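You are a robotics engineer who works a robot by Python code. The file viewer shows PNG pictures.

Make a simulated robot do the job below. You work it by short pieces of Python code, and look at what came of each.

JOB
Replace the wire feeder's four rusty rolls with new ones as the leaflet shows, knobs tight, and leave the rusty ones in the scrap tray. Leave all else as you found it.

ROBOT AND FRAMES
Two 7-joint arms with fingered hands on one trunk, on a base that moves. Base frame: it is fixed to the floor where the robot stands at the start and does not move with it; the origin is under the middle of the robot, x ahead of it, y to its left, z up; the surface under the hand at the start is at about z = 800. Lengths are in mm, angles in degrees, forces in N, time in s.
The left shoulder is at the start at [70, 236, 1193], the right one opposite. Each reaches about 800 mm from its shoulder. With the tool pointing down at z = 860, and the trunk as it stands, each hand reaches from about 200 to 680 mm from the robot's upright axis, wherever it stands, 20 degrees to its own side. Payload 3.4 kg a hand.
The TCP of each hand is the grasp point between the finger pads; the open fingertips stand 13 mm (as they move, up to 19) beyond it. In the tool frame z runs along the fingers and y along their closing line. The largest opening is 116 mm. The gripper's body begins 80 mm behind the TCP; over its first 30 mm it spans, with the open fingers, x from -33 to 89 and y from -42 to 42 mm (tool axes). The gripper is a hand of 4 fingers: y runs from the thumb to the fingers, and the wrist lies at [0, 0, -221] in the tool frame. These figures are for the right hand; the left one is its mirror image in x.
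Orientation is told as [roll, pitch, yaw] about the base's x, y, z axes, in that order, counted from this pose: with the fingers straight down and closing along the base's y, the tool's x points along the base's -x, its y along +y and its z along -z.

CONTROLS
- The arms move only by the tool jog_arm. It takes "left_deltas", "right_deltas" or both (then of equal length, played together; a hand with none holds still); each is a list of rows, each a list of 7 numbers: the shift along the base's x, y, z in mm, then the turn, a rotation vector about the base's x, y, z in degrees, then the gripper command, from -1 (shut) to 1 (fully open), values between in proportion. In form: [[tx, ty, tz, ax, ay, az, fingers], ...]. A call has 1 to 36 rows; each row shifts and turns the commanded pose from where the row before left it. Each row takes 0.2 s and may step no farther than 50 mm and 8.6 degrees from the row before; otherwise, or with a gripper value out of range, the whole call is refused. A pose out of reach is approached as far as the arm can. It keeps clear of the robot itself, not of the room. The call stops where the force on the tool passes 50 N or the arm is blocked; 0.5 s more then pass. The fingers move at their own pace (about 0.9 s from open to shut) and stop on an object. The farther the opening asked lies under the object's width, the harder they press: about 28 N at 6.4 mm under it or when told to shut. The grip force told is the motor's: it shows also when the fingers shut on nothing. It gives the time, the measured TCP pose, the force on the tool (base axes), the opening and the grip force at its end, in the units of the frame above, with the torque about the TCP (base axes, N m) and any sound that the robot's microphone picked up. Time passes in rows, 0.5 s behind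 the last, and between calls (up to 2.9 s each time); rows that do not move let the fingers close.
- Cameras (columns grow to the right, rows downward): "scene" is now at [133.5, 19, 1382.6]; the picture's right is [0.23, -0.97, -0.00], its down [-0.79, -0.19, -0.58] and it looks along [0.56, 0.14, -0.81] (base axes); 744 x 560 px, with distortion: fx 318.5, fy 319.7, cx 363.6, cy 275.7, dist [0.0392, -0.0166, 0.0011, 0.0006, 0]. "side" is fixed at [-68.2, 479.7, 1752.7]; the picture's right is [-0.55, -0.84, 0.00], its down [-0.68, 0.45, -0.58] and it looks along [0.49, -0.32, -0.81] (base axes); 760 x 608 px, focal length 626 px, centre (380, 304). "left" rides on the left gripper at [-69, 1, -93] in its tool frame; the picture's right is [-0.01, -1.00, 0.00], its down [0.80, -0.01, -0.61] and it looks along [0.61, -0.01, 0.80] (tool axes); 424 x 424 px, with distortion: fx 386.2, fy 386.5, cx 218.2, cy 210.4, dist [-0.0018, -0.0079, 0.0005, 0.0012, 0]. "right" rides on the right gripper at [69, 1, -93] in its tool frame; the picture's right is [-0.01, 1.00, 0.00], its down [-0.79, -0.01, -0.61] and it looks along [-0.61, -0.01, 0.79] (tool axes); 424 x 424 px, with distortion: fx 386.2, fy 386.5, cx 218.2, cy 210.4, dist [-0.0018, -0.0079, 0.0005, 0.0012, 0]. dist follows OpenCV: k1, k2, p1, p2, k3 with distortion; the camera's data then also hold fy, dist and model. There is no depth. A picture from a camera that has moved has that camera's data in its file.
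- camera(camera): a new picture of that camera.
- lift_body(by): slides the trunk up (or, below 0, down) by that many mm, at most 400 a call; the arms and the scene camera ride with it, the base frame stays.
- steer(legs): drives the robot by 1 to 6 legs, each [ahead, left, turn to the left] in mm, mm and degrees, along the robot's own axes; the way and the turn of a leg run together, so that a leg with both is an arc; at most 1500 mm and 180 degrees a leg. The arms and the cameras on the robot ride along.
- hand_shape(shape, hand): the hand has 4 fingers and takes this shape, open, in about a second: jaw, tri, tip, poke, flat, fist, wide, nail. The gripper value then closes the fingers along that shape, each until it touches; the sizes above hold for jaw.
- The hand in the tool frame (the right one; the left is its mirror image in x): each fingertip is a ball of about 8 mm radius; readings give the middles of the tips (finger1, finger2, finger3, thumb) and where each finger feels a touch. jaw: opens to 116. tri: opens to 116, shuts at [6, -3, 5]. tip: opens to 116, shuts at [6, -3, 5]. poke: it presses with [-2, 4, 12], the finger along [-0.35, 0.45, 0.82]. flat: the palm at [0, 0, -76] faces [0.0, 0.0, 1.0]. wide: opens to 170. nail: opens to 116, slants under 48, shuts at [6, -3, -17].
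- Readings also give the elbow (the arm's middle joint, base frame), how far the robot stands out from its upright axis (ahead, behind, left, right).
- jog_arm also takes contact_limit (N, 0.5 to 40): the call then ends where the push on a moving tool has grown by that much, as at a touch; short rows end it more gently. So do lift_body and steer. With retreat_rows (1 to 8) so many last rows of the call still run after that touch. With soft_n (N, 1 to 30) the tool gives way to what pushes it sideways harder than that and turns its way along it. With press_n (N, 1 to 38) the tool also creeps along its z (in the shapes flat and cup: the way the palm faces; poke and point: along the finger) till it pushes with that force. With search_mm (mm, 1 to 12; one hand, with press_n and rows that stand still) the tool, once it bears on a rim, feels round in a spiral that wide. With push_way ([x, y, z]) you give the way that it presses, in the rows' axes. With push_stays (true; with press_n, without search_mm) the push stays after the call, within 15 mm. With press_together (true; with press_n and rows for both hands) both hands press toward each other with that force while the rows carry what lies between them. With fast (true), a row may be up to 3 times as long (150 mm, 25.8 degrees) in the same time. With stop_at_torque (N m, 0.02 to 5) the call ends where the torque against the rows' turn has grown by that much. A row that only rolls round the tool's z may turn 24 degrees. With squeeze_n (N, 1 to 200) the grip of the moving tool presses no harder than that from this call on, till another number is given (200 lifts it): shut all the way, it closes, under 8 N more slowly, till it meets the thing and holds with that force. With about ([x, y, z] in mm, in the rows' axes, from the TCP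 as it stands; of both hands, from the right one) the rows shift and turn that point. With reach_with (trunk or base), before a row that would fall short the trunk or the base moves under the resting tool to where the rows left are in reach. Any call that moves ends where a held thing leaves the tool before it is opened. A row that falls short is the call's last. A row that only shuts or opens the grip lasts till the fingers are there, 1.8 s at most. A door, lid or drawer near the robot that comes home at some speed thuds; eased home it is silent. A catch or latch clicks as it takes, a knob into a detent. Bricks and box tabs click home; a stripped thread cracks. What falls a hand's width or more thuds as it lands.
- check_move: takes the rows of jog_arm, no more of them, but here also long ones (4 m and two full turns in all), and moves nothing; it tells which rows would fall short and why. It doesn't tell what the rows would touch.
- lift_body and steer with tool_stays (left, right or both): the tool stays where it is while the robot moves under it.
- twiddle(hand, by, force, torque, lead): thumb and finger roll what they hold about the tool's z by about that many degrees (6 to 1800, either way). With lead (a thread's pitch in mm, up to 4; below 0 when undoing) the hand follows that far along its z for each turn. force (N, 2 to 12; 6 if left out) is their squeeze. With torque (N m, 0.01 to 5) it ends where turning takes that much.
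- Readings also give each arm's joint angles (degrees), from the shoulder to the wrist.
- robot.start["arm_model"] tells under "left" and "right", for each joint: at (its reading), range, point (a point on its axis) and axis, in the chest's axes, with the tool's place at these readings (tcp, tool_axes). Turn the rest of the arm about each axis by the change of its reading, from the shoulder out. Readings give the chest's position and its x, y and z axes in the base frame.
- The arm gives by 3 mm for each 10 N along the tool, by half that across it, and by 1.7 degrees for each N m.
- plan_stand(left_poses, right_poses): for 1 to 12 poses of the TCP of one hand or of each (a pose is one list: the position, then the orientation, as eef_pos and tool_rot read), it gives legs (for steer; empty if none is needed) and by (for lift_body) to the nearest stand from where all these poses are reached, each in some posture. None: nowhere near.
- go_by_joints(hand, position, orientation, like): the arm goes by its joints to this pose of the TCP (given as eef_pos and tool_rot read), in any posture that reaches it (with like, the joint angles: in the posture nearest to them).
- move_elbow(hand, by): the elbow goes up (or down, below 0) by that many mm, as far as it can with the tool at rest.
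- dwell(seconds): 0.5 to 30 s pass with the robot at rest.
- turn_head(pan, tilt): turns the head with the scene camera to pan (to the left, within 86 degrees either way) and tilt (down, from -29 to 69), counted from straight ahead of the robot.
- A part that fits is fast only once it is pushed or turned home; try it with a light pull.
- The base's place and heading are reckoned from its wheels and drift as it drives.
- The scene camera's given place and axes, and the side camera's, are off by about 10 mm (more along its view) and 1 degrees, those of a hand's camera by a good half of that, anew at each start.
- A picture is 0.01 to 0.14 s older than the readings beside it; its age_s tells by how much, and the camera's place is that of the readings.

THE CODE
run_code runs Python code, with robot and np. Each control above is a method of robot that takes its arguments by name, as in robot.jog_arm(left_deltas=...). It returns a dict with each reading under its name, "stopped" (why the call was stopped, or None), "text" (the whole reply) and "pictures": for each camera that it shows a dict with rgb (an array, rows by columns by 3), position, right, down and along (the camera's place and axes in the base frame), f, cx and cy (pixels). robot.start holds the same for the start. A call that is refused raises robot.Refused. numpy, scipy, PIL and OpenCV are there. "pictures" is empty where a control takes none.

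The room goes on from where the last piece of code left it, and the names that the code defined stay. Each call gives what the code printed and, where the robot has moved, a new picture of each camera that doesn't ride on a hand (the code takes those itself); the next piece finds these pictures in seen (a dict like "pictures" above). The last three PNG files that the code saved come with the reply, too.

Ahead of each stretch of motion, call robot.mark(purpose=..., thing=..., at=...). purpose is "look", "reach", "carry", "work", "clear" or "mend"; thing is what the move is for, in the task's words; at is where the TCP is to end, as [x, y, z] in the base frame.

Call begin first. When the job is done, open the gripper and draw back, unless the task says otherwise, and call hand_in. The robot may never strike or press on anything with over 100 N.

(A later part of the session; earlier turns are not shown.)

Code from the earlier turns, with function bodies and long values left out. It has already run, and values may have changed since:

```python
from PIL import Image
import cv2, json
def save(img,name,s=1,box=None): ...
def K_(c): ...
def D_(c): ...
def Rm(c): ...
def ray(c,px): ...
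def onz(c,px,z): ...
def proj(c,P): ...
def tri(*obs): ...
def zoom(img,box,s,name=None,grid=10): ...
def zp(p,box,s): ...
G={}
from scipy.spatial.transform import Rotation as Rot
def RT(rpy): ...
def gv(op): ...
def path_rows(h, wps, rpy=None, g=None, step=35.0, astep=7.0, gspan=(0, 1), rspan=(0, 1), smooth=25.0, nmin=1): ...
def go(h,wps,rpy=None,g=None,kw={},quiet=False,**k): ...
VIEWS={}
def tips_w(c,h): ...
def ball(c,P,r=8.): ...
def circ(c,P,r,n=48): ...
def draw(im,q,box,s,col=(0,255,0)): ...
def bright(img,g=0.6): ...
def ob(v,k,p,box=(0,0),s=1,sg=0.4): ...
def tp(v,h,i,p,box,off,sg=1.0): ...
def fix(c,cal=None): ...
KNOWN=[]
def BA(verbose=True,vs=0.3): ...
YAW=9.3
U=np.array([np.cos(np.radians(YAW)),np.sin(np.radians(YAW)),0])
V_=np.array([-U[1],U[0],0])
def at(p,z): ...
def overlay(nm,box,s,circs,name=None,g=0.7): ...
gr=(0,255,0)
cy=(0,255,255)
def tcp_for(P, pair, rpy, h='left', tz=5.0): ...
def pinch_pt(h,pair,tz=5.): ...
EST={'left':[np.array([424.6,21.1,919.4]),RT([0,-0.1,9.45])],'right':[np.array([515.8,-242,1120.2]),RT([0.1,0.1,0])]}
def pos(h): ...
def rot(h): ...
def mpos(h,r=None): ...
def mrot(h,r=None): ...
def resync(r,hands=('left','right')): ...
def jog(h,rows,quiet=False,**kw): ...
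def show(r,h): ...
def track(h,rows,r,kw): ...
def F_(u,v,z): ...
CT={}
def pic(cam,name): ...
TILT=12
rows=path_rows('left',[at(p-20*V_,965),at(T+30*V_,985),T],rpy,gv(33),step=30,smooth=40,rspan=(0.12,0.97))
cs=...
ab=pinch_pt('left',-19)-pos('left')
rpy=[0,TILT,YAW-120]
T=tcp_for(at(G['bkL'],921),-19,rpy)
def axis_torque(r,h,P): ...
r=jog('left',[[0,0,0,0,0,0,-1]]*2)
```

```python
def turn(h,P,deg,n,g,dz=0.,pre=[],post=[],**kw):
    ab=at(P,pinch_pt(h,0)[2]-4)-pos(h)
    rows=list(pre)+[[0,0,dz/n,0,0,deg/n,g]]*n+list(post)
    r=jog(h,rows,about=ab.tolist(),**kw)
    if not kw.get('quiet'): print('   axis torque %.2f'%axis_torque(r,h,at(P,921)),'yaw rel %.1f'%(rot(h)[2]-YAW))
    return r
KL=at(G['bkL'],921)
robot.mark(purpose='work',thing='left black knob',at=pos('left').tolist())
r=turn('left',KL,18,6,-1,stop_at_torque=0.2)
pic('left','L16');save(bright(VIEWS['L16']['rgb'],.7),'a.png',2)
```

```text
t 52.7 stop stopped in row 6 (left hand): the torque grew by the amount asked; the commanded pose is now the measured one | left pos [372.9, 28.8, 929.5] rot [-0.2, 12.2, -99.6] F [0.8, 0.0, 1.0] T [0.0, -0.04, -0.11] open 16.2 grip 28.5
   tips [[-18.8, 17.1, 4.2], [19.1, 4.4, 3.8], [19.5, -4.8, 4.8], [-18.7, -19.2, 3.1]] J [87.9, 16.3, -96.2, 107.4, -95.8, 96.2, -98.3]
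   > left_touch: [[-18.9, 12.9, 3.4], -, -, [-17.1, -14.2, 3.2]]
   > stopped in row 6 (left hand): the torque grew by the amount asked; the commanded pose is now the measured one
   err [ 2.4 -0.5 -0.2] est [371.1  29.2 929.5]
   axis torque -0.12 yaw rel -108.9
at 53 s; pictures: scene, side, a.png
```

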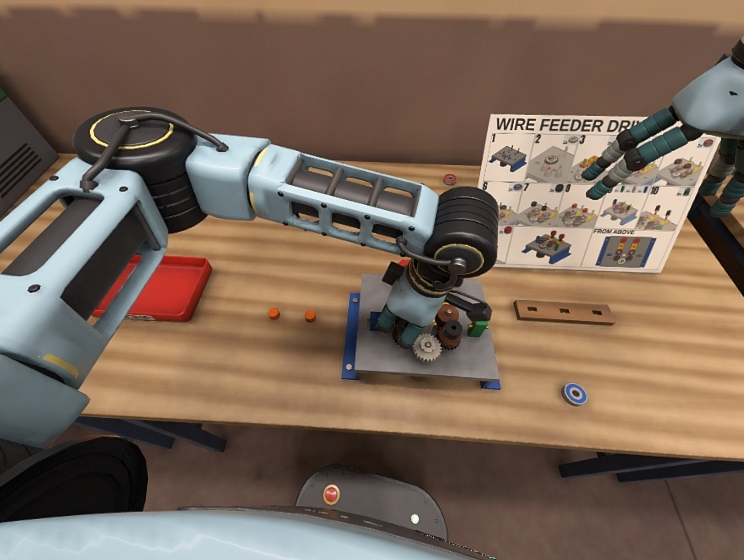

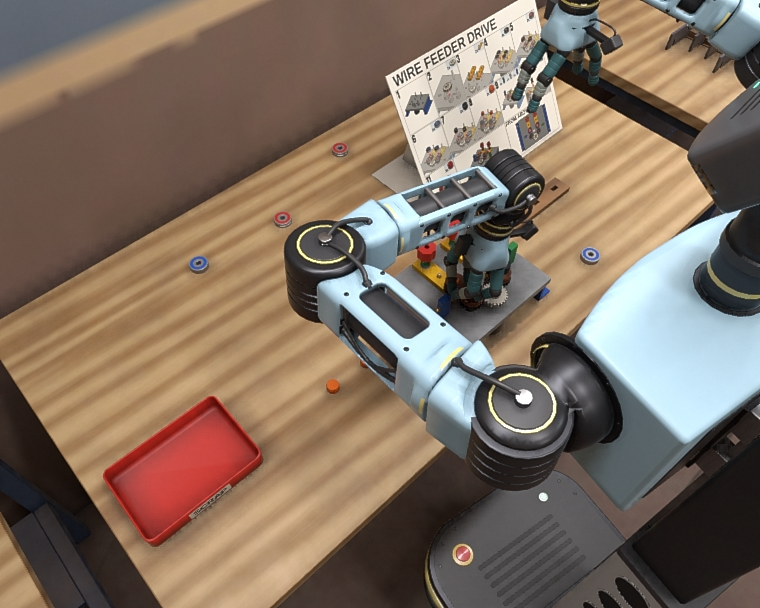

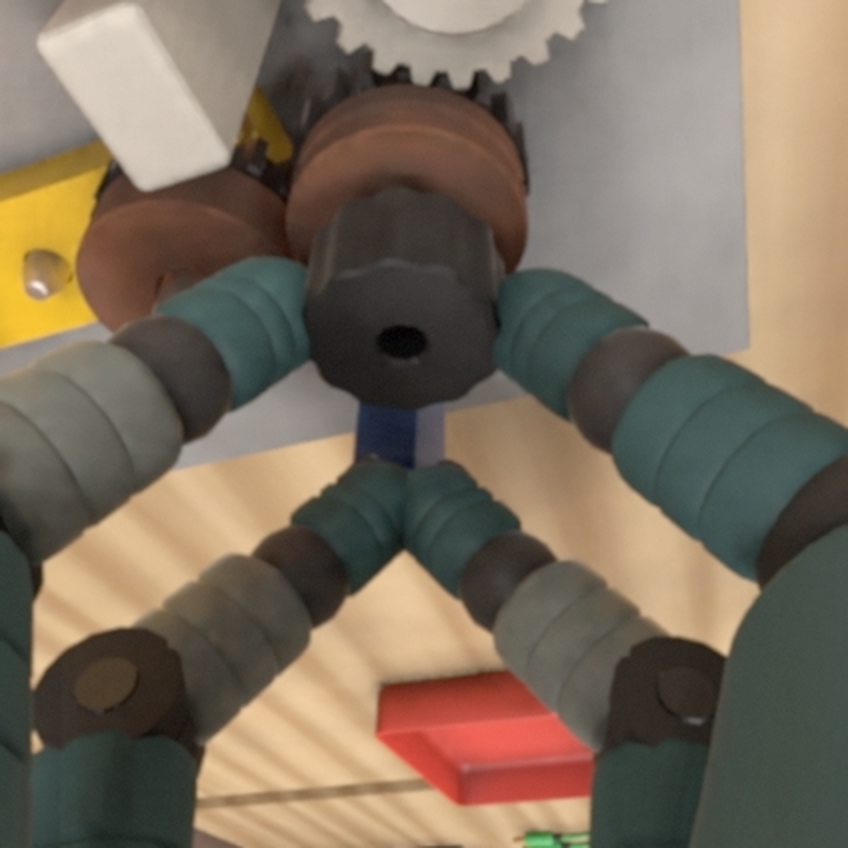

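```python
EST['left'][0]=np.array([372.8,29.0,929.6])
for nm in ('L16',):
    c=VIEWS[nm];p,R_=EST['left'];c['left_pos']=p.copy();c['position']=p+R_@CT['left'][0]
def topview(nm,P,half=20,s=12,g=0.5):
    c=fix(VIEWS[nm]);n=int(2*half*s)
    a=(np.arange(n)-n/2+.5)/s
    vv,uu=np.meshgrid(-a,-a)
    W=np.array(P)+uu[...,None]*U+vv[...,None]*V_
    q=proj(c,W.reshape(-1,3)).reshape(n,n,2).astype(np.float32)
    im=cv2.remap(bright(c['rgb'],g),q[...,0],q[...,1],cv2.INTER_CUBIC)
    cv2.drawMarker(im,(n//2,n//2),(0,255,0),cv2.MARKER_CROSS,20,1)
    return im
ims=[topview(k,G['bkL']) for k in ('L14','L15','L16')]
Image.fromarray(np.hstack(ims)).save('a.png')
```

```text
at 53 s; pictures: a.png
```

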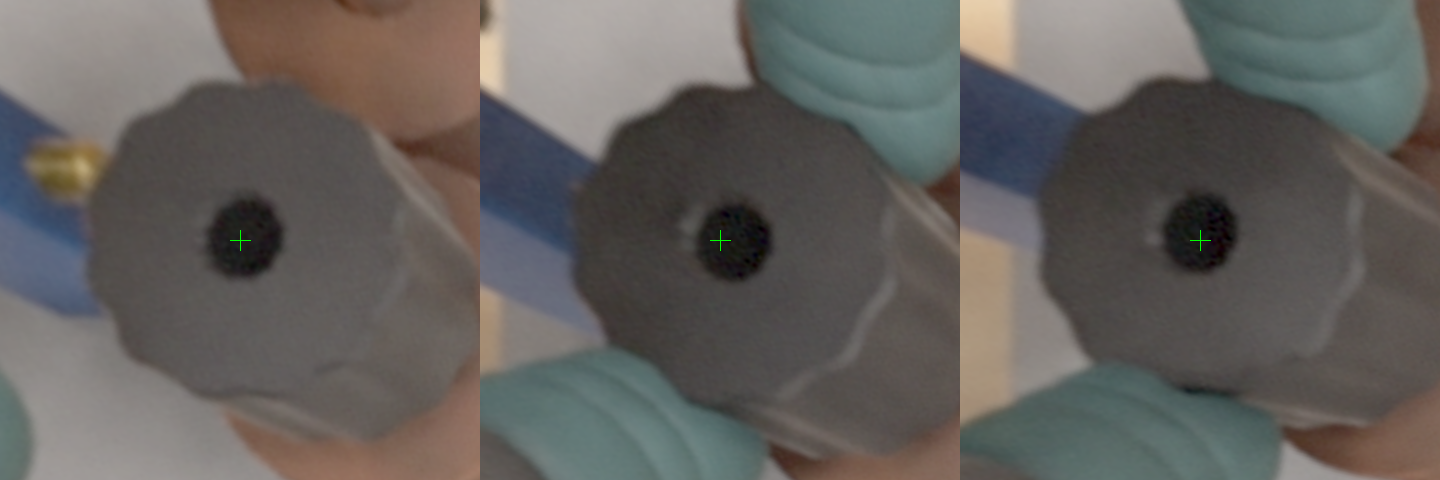

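```python
def turn(h,P,deg,n,g,dz=0.,pre=[],post=[],**kw):
    p0,R0_=EST[h][0].copy(),EST[h][1].copy()
    Pa=at(P,p0[2]-8); ab=Pa-p0
    rows=list(pre)+[[0,0,dz/n,0,0,deg/n,g]]*n+list(post)
    quiet=kw.pop('quiet',False)
    r=jog(h,rows,about=ab.tolist(),quiet=True,**kw)
    if r['stopped']:
        Rm_=RT(mrot(h,r)); pg=Pa-Rm_@R0_.T@ab; pg[2]=mpos(h,r)[2]
        EST[h]=[0.5*pg+0.5*mpos(h,r),Rm_]
    if not quiet:
        show(r,h);print('   axis torque %.2f'%axis_torque(r,h,at(P,921)),'yaw rel %.1f'%(rot(h)[2]-YAW),'pinch',pinch_pt(h,-19))
    return r
r=turn('left',KL,25,5,-1,stop_at_torque=0.6)
pic('left','L17')
ims=[topview(k,G['bkL']) for k in ('L14','L16','L17')]
Image.fromarray(np.hstack(ims)).save('a.png')
```

```text
t 54.2 stop None | left pos [365.2, 29.3, 928.8] rot [0.0, 12.0, -74.3] F [-2.6, -0.1, 0.0] T [-0.03, 0.0, -0.08] open 16.3 grip 28.0
   tips [[-18.8, 17.1, 4.2], [19.1, 4.4, 3.8], [19.5, -4.8, 4.8], [-17.3, -18.9, 3.6]] J [86.2, 16.7, -94.5, 105.0, -92.0, 97.2, -75.6]
   > left_touch: [[-19.2, 13.4, 3.2], -, -, [-18.1, -14.6, 4.0]]
   axis torque -0.03 yaw rel -83.8 pinch [369.9  12.1 920.5]
at 54 s; pictures: scene, side, a.png
```

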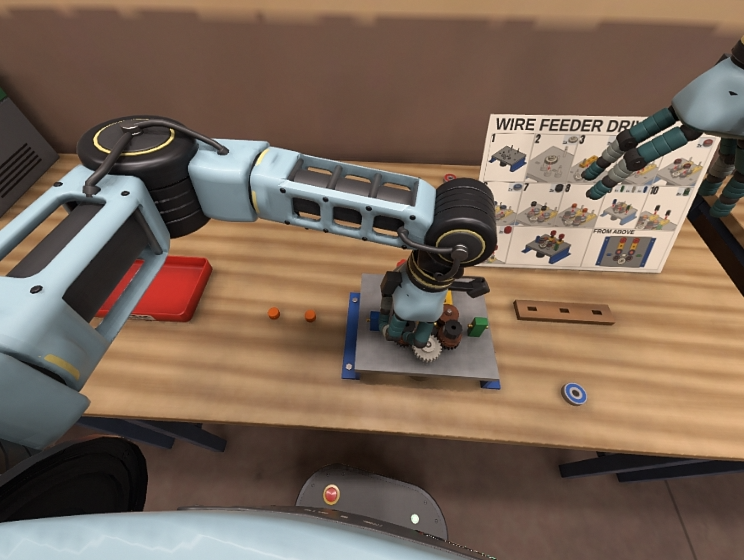

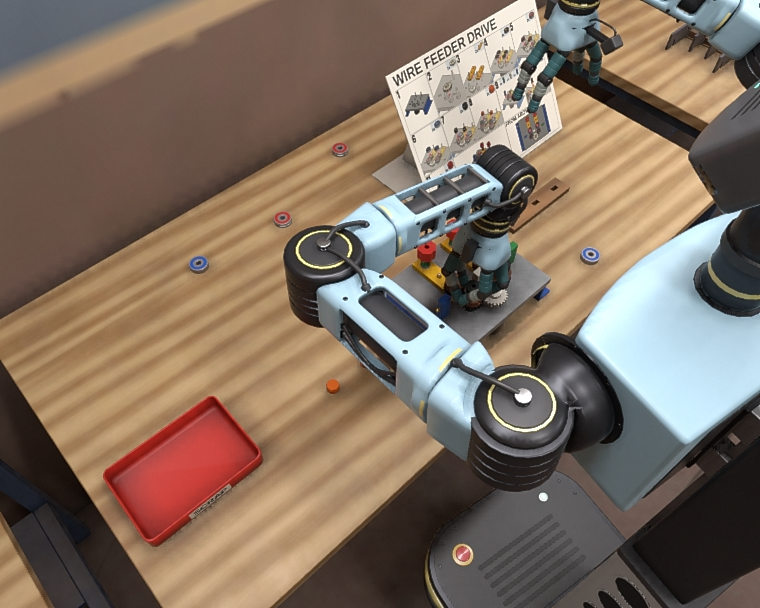

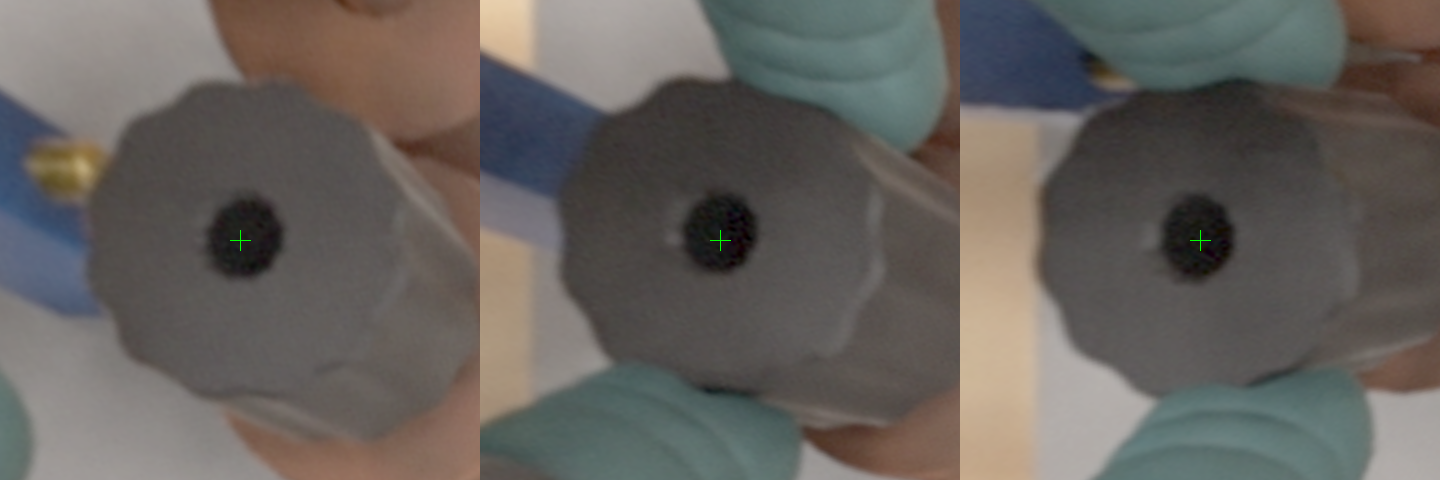

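```python
r=turn('left',KL,233.8,28,-1,dz=0.8,post=[[0,0,0,0,0,0,-1]]*2,stop_at_torque=0.6)
pic('left','L18')
save(bright(np.hstack([VIEWS['L17']['rgb'],VIEWS['L18']['rgb']]),.7),'a.png',2)
```

```text
t 60.4 stop None | left pos [385.9, 4.3, 929.9] rot [0.1, 11.9, 159.9] F [1.0, 0.5, 1.0] T [-0.01, -0.02, -0.05] open 16.3 grip 28.2
   tips [[-18.8, 17.1, 4.2], [19.1, 4.4, 3.8], [19.5, -4.8, 4.8], [-18.6, -20.0, 2.9]] J [78.5, 25.0, -88.3, 118.0, -112.4, 88.5, 162.5]
   > left_mean force: [1.04, -0.45, 1.59]
   > left_touch: [[-18.8, 13.2, 3.9], -, -, [-19.2, -15.3, 3.9]]
   > right_mean force: [0.31, -0.22, -0.07]
   axis torque -0.03 yaw rel 150.1 pinch [369.2  11.2 921.3]
at 60 s; pictures: scene, side, a.png
```

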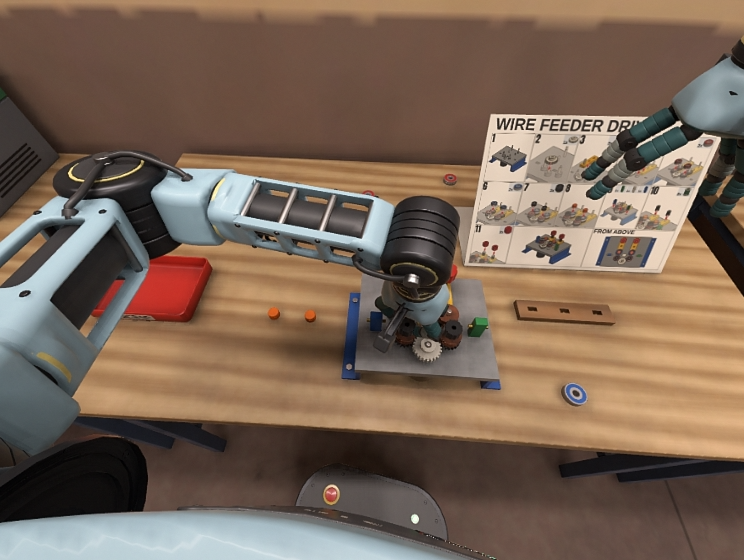

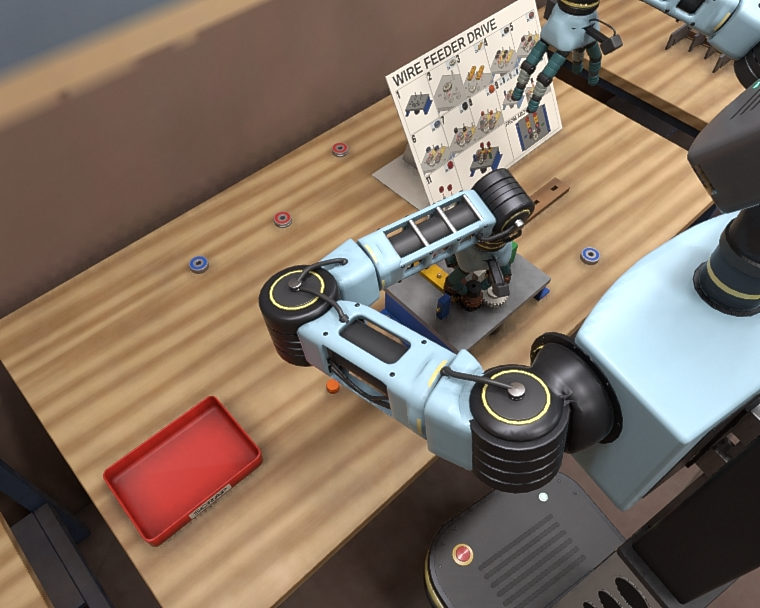

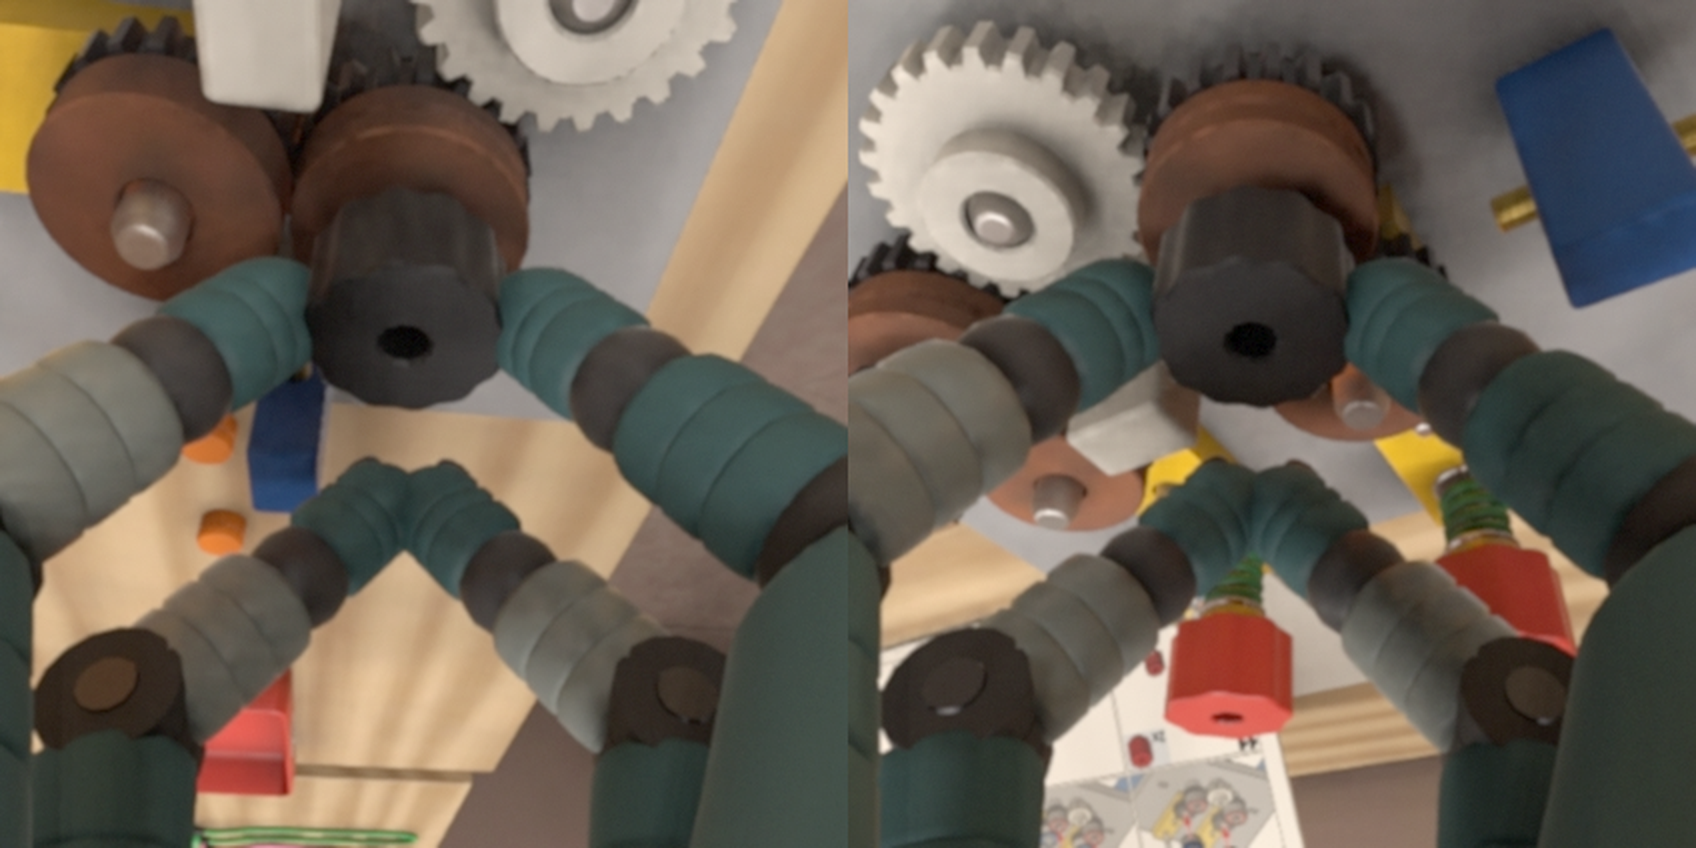

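```python
r=jog('left',[[0,0,2,0,0,0,-1]]+[[0,0,0,0,0,0,-1]]*2)
ab=at(KL,pos('left')[2]-8)-pos('left')
ret=[[0,0,3,0,0,0,gv(34)],[0,0,3,0,0,-10,gv(34)]]+[[0,0,0,0,0,-25,gv(34)]]*10+[[0,0,-3,0,0,-10,gv(34)]]
print(robot.check_move(left_deltas=ret,about=ab.tolist())['text'])
```

```text
t 61.1 stop None | left pos [385.9, 4.2, 930.3] rot [-0.2, 12.0, 159.8] F [0.0, 0.0, -3.0] T [-0.04, -0.04, 0.03] open 16.2 grip 28.4
   tips [[-18.8, 17.1, 4.2], [19.1, 4.4, 3.8], [19.5, -4.8, 4.8], [-19.5, -18.4, 4.2]] J [78.5, 25.0, -88.2, 118.1, -112.3, 88.5, 162.5]
   > left_mean force: [0.45, -0.08, -2.74]
   > left_touch: [[-19.3, 12.4, 5.0], -, -, [-19.2, -15.0, 4.2]]
   > right_mean force: [-0.1, -0.1, -0.09]
   err [ 0.3 -0.8 -1.8] est [385.7   4.8 931.7]
every row is in reach
left fingertips at the last pose, as now bent (base frame): [[386.0, 6.0, 926.0], [387.0, 45.0, 934.0], [378.0, 48.0, 934.0], [352.0, 18.0, 926.0]]
at 61 s; pictures: scene, side
```

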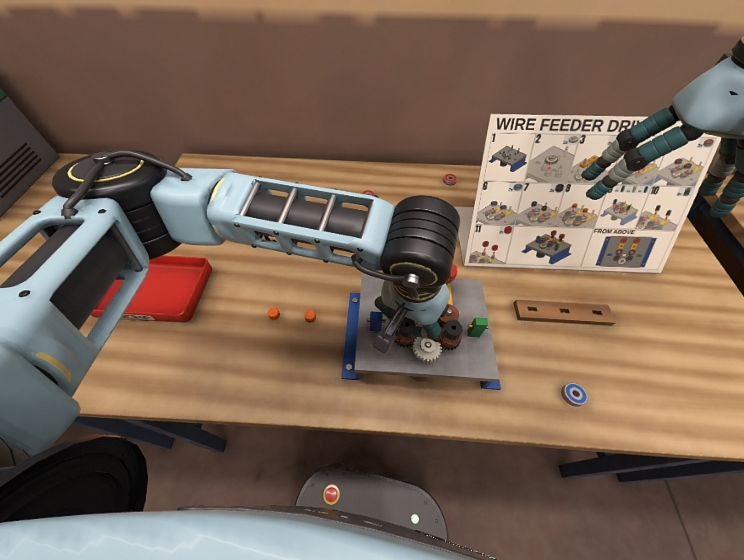

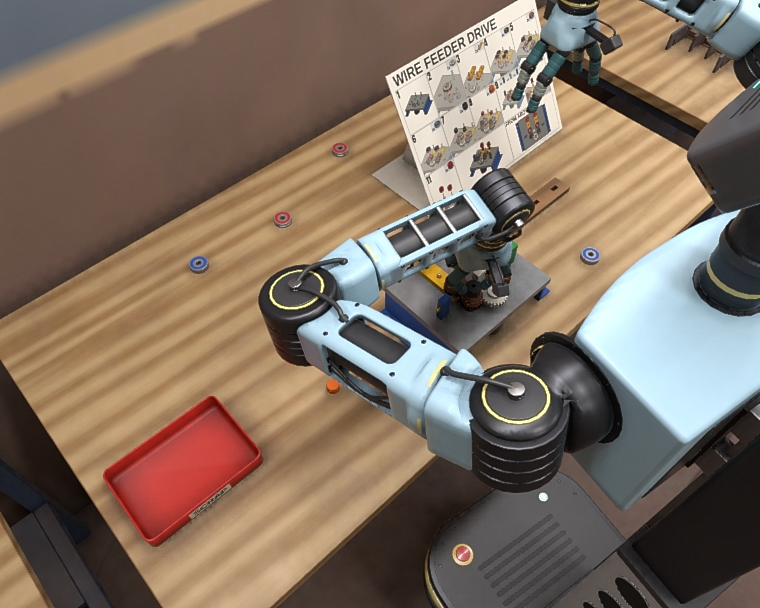

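```python
def track(h,rows,r,kw):
    p,R_=EST[h]; ab=R_.T@np.array(kw.get('about',[0,0,0]),float)
    for w in rows:
        q=p+R_@ab+np.array(w[:3]); R_=Rot.from_rotvec(w[3:6],degrees=True).as_matrix()@R_; p=q-R_@ab
    e=mpos(h,r)-p; er=Rot.from_matrix(RT(mrot(h,r))@R_.T).as_rotvec(degrees=True)
    F=np.array(r.get(h+'_mean force',r[h+'_force']),float)
    if r['stopped'] or 'press_n' in kw or 'soft_n' in kw:
        side=np.abs(np.array(rows)[:,:2]).sum()<3 and 'search_mm' not in kw and 'soft_n' not in kw and 'about' not in kw and np.linalg.norm(e[:2])<3
        k=np.array([.25,.25,1]) if side else np.ones(3); kr=1 if np.linalg.norm(er)>0.8 else .25
    elif np.linalg.norm(F)>2.5: k=0.;kr=0.
    elif np.linalg.norm(e)>4 or np.linalg.norm(er)>1.5: k=1;kr=1
    else: k=.25;kr=.25
    EST[h]=[p+k*e,Rot.from_rotvec(kr*er,degrees=True).as_matrix()@R_]
    return e
def regrip(P,deg,zp_,h='left',op=34,lift=6.):
    # open, rise a little, swing by deg about the knob's axis, sink to the new grip height, shut
    g=gv(op)
    jog(h,[[0,0,0,0,0,0,g]],quiet=True)
    pp=pinch_pt(h,-19); ab=pp-pos(h); d=at(P,zp_)-pp
    n=int(np.ceil((abs(deg)-30)/24)); s=np.sign(deg); m=(abs(deg)-30)/n
    top=max(d[2],0)+lift
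    rows=[[0,0,top*.7,0,0,3*s,g],[0,0,top*.3,0,0,12*s,g]]+[[d[0]/n,d[1]/n,0,0,0,m*s,g]]*n+[[0,0,-(top-d[2])*.2,0,0,12*s,g],[0,0,-(top-d[2])*.4,0,0,3*s,g],[0,0,-(top-d[2])*.4,0,0,0,g]]
    r=jog(h,rows,about=ab.tolist(),fast=True,quiet=True)
    if r['stopped'] or np.linalg.norm(r[h+'_force'])>4: show(r,h); raise RuntimeError('regrip')
    return r
def shut(h,quiet=False):
    r=jog(h,[[0,0,0,0,0,0,-1]]*2,quiet=True)
    if r[h+'_gripper_force']<20: r=jog(h,[[0,0,0,0,0,0,-1]],quiet=True)
    if not quiet: show(r,h)
    return r
EST['left'][0][2]=932.2
r=regrip(KL,-270,922.0);show(r,'left');print(pinch_pt('left',-19),rot('left'))
pic('left','L19')
r=shut('left')
pic('left','L20')
r=turn('left',KL,270,32,-1,dz=1.5,post=[[0,0,2,0,0,0,-1]]+[[0,0,0,0,0,0,-1]]*2,stop_at_torque=0.6)
pic('left','L21')
save(bright(np.hstack([VIEWS[k]['rgb'] for k in ('L19','L20','L21')]),.7),'a.png',1.5)
```

```text
t 65.9 stop None | left pos [374.2, 28.9, 930.7] rot [-0.6, 12.2, -110.6] F [-0.3, -0.2, 0.2] T [0.03, -0.02, -0.01] open 33.0 grip 0.1
   tips [[-18.3, 25.6, 3.4], [18.6, 24.9, 6.0], [19.2, -25.4, 4.0], [-18.1, -24.7, 4.8]] J [87.8, 17.0, -95.4, 108.9, -97.5, 96.6, -108.3]
[369.   12.1 921.9] [  -0.3   12.1 -110.5]
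t 68.2 stop None | left pos [373.8, 29.2, 930.3] rot [-0.5, 12.2, -110.5] F [-1.7, 1.2, -0.3] T [0.07, 0.02, 0.0] open 13.0 grip 16.0
   tips [[-18.8, 19.8, 3.9], [19.2, 4.2, 3.0], [19.2, -6.4, 3.3], [-19.5, -17.9, 3.6]] J [87.8, 17.0, -95.5, 108.9, -97.5, 96.5, -108.2]
   > left_mean force: [-1.81, 0.6, 0.04]
   > left_touch: [[-19.1, 15.7, 3.1], -, -, [-18.4, -11.5, 5.2]]
   > right_mean force: [0.02, -0.14, -0.5]
t 75.3 stop None | left pos [386.2, 7.5, 931.5] rot [-0.3, 12.2, 159.7] F [2.6, 0.7, -2.9] T [-0.03, -0.09, -0.07] open 13.9 grip 28.2
   tips [[-18.8, 19.8, 3.9], [19.2, 4.2, 3.0], [19.2, -6.4, 3.3], [-18.8, -17.1, 3.8]] J [77.6, 25.2, -86.9, 118.5, -112.9, 89.9, 162.0]
   > left_mean force: [1.52, 0.87, -2.93]
   > left_touch: [[-18.4, 15.2, 4.0], -, -, [-19.0, -12.5, 3.8]]
   > right_mean force: [0.19, 0.21, -0.03]
   axis torque -0.05 yaw rel 150.2 pinch [369.8  12.9 925.3]
at 75 s; pictures: scene, side, a.png
```

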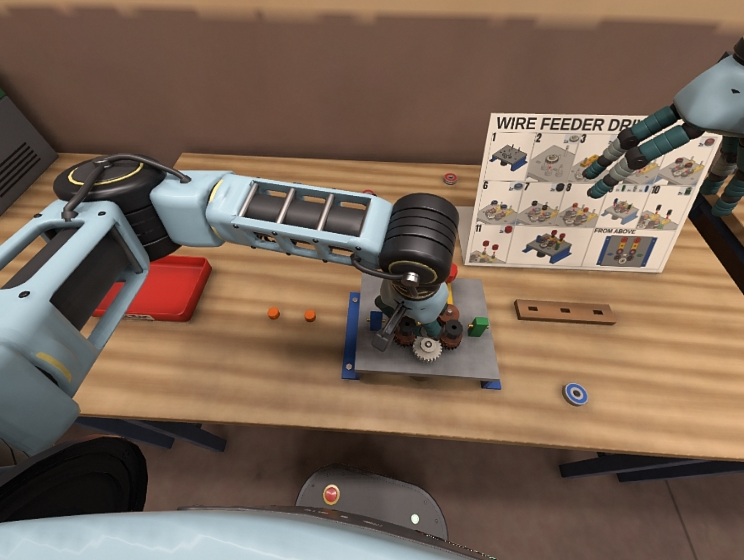

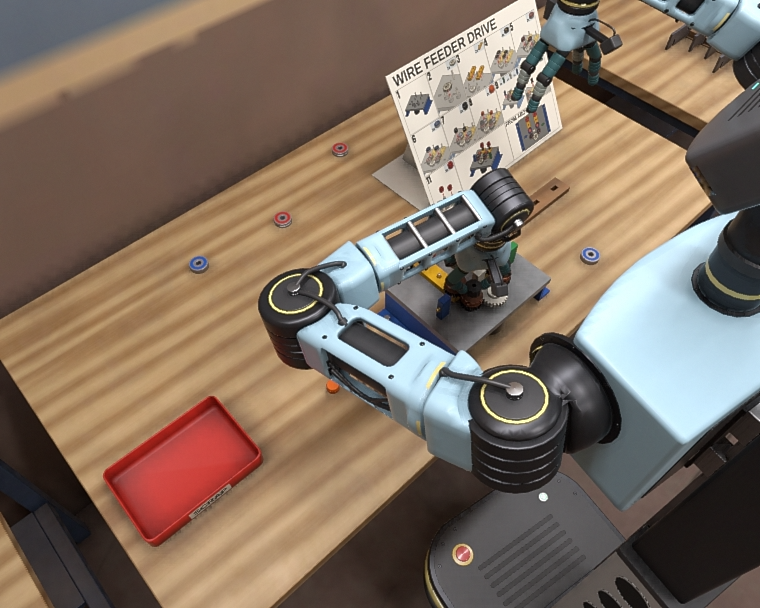

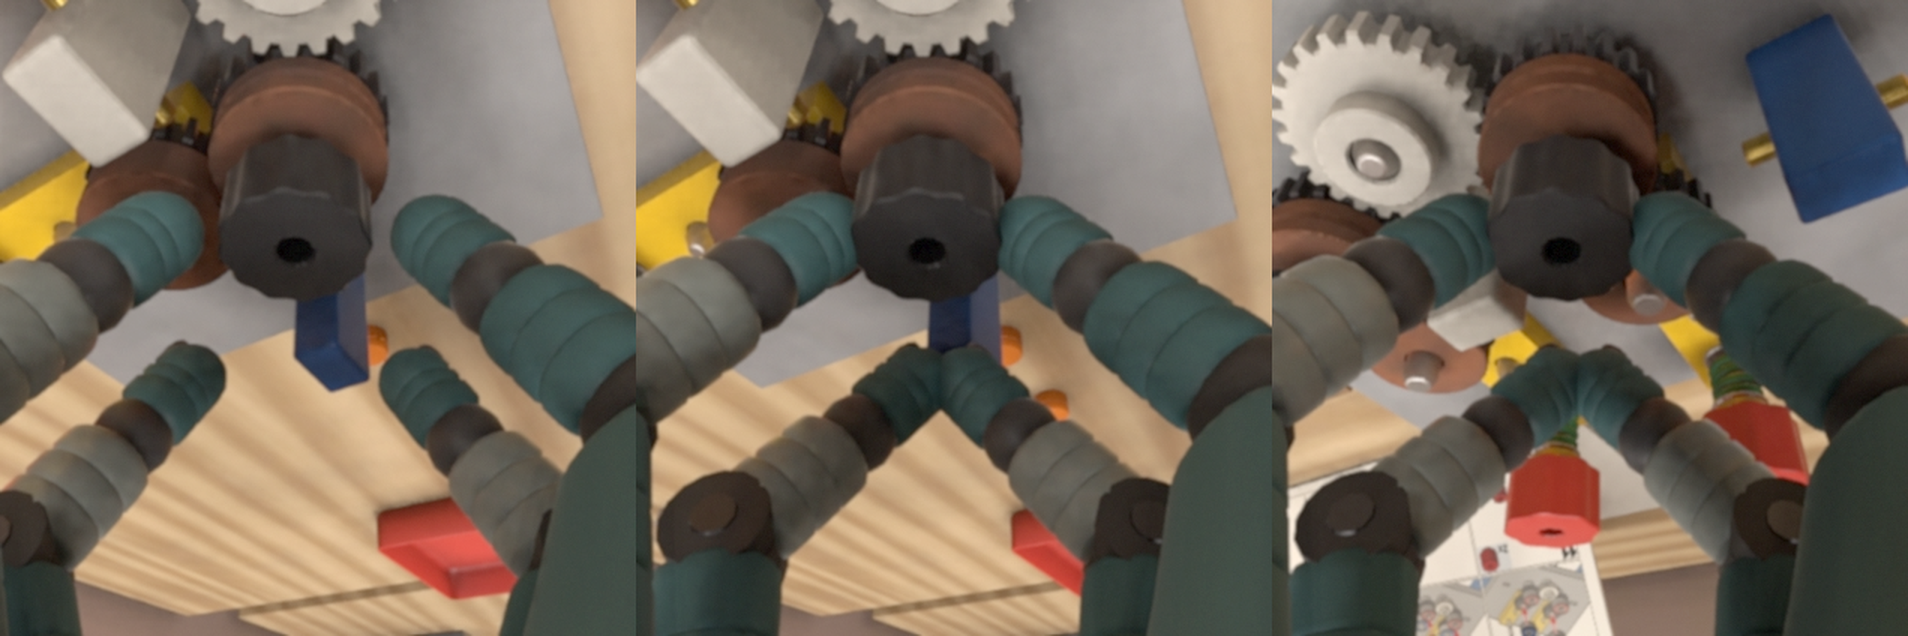

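```python
def hole_px(c,guess,rad=22):
    g=cv2.GaussianBlur(c['rgb'].astype(np.float32).mean(2),(0,0),1.0)
    x0,y0=int(round(guess[0])),int(round(guess[1]))
    w=g[y0-rad:y0+rad+1,x0-rad:x0+rad+1]
    lo=w.min();hi=np.median(w);m=(w<lo+0.45*(hi-lo)).astype(np.uint8)
    n,lab,st,cen=cv2.connectedComponentsWithStats(m)
    iy,ix=np.unravel_index(w.argmin(),w.shape);k=lab[iy,ix]
    return cen[k]+[x0-rad,y0-rad],st[k,4]
def knob_seen(nm,K,ztop):
    c=fix(VIEWS[nm]);px,a=hole_px(c,proj(c,at(K,ztop))[0])
    o,d=ray(c,px);dh=d[:2]/np.linalg.norm(d[:2]);t=((K[:2]-o[:2])@dh)/np.linalg.norm(d[:2]);P=o+t*d
    return P,onz(c,px,ztop),px,a
for nm in ('L14','L15','L16','L17','L18','L19','L20','L21'): print(nm,*knob_seen(nm,KL,928))
def undo_stroke(K,z,name,deg=270,lead=1.1):
    regrip(K,-deg,z)
    pic('left',name+'a');print(name,'seen',*knob_seen(name+'a',K,z+6))
    r=shut('left',True)
    r=turn('left',K,deg,32,-1,dz=lead,post=[[0,0,2,0,0,0,-1]]+[[0,0,0,0,0,0,-1]]*2,stop_at_torque=0.6)
    pic('left',name+'b')
    return r
z=923.2;NS={'L':2}
for i in range(2):
    r=undo_stroke(KL,z,'LU%d'%NS['L']);NS['L']+=1;z+=1.1
    if r['stopped'] or r['left_mean force'][2]>-1.5: break
save(bright(np.hstack([VIEWS['LU%d'%(NS['L']-1)+k]['rgb'] for k in 'ab']),.7),'a.png',2)
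```

```text
L14 [369.7  11.8 926.3] [369.2  10.7 928. ] [200.  113.6] 287
L15 [369.9  11.8 925.5] [368.9   9.6 928. ] [200.  166.6] 297
L16 [370.   11.8 926.9] [369.8  10.8 928. ] [200.2 170.5] 310
L17 [369.6  12.  926.8] [369.9  10.9 928. ] [201.7 170.5] 325
L18 [369.1  11.4 927.6] [368.8  11.6 928. ] [201.1 170.1] 338
L19 [370.2  11.6 926.8] [369.8  10.6 928. ] [195.9 166.5] 311
L20 [370.3  11.5 926.9] [369.9  10.6 928. ] [193.  166.9] 297
L21 [368.9  10.9 930.5] [371.    9.9 928. ] [192.5 167.1] 346
LU2 seen [368.9  12.2 927.2] [368.2  10.4 929.2] [203.7 164.3] 314
t 90.5 stop None | left pos [386.9, 5.6, 931.9] rot [0.0, 11.9, 159.8] F [-3.2, 0.1, -3.3] T [-0.07, -0.03, -0.01] open 15.5 grip 27.8
   tips [[-19.1, 16.7, 3.6], [19.0, 2.7, 3.6], [18.9, -5.7, 3.9], [-19.5, -19.8, 3.0]] J [75.9, 24.7, -84.8, 118.0, -113.2, 91.5, 161.3]
   > left_mean force: [-2.6, -0.67, -3.46]
   > left_touch: [[-19.3, 13.2, 4.4], -, -, [-19.4, -13.9, 2.7]]
   > right_mean force: [0.21, -0.14, 0.14]
   axis torque -0.03 yaw rel 150.3 pinch [369.5  11.5 926.1]
LU3 seen [368.7  12.3 929.9] [368.6  11.9 930.3] [205.1 170.5] 312
t 104.7 stop None | left pos [386.0, 4.3, 931.2] rot [0.2, 12.1, 159.7] F [-2.1, -2.0, -4.0] T [-0.08, -0.06, 0.03] open 15.7 grip 28.1
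   tips [[-18.8, 16.6, 3.8], [18.7, 4.9, 4.8], [18.9, -3.9, 3.0], [-18.9, -20.1, 3.2]] J [74.5, 24.8, -83.7, 118.4, -114.2, 92.3, 161.0]
   > left_mean force: [-0.24, -1.48, -3.75]
   > left_touch: [[-18.6, 11.5, 3.6], -, -, [-19.0, -15.1, 2.8]]
   > right_mean force: [0.03, -0.02, 0.27]
   axis torque -0.02 yaw rel 150.3 pinch [369.   11.2 926. ]
at 105 s; pictures: scene, side, a.png
```

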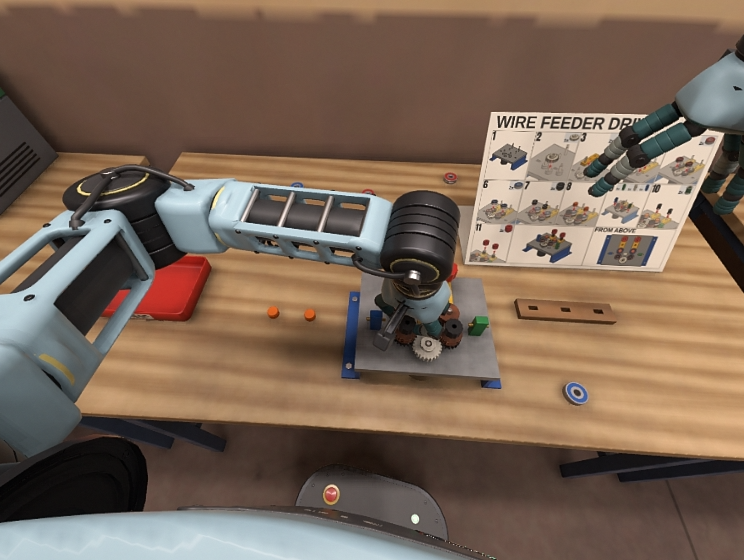

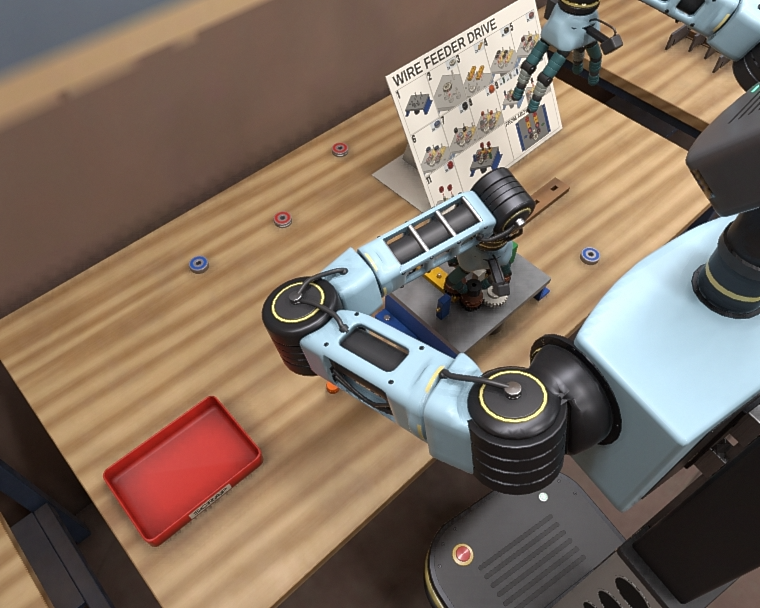

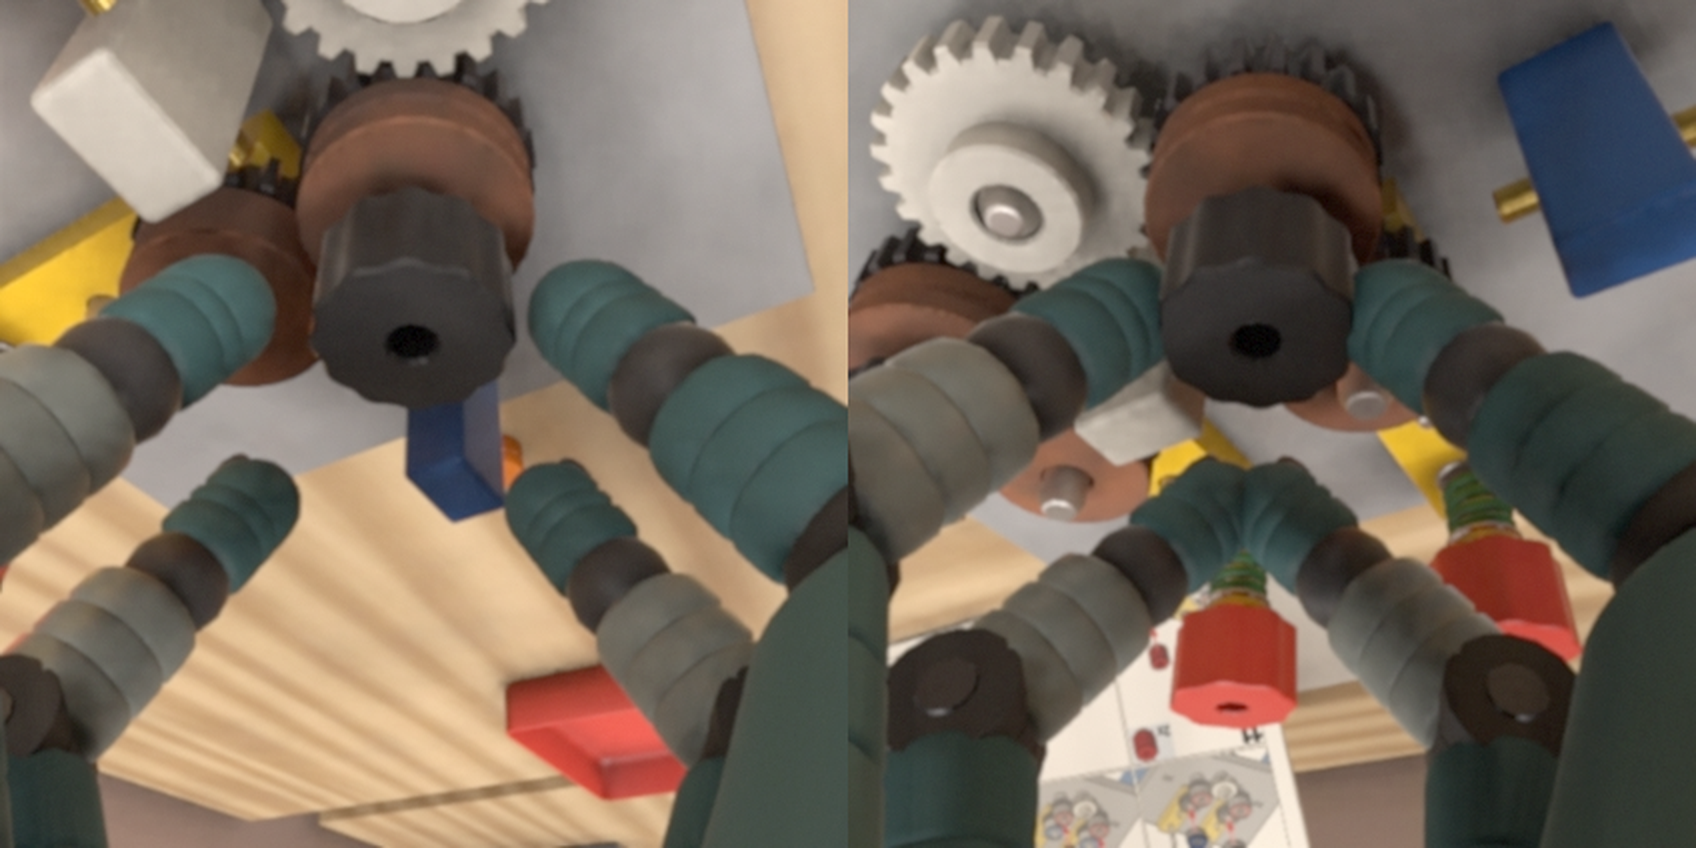

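```python
z=924.3
for i in range(4):
    r=undo_stroke(KL,z,'LU%d'%NS['L'],lead=0.75);NS['L']+=1;z+=0.75
    if r['stopped'] or r['left_mean force'][2]>-1.5: break
save(bright(np.hstack([VIEWS['LU%d'%(NS['L']-1)+k]['rgb'] for k in 'ab']),.7),'a.png',2)
```

```text
LU4 seen [369.3  12.  929.4] [369.   11.3 930.3] [200.8 167.8] 311
t 119.1 stop None | left pos [386.0, 6.3, 933.2] rot [0.0, 12.0, 159.7] F [-1.2, -0.8, -3.5] T [-0.03, -0.05, -0.04] open 16.1 grip 28.2
   tips [[-19.2, 18.4, 3.4], [19.1, 5.4, 3.1], [19.3, -4.3, 4.6], [-17.7, -18.1, 3.3]] J [79.5, 25.3, -88.1, 118.5, -111.2, 88.5, 162.5]
   > left_mean force: [-1.67, -0.46, -2.92]
   > left_touch: [[-18.6, 13.3, 4.5], -, -, [-18.0, -14.1, 2.7]]
   > right_mean force: [-0.09, 0.22, -0.31]
   axis torque -0.06 yaw rel 150.4 pinch [369.1  12.2 926.7]
LU5 seen [370.3  11.6 930. ] [369.9  10.6 931. ] [196.  167.1] 306
t 133.7 stop None | left pos [384.5, 6.7, 935.5] rot [0.0, 12.0, 160.1] F [0.1, 1.0, 0.0] T [-0.02, 0.01, -0.02] open 14.9 grip 27.8
   tips [[-19.4, 18.4, 4.1], [18.9, 4.6, 4.1], [19.0, -3.6, 4.1], [-19.0, -17.9, 3.2]] J [78.0, 25.3, -86.4, 118.7, -112.0, 90.2, 162.4]
   > left_mean force: [0.3, -0.46, -0.07]
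   > left_touch: [[-19.0, 13.7, 4.2], -, -, [-19.4, -14.3, 2.6]]
   > right_mean force: [-0.07, -0.05, -0.19]
   axis torque -0.00 yaw rel 150.6 pinch [369.1  12.7 927.3]
at 134 s; pictures: scene, side, a.png
```

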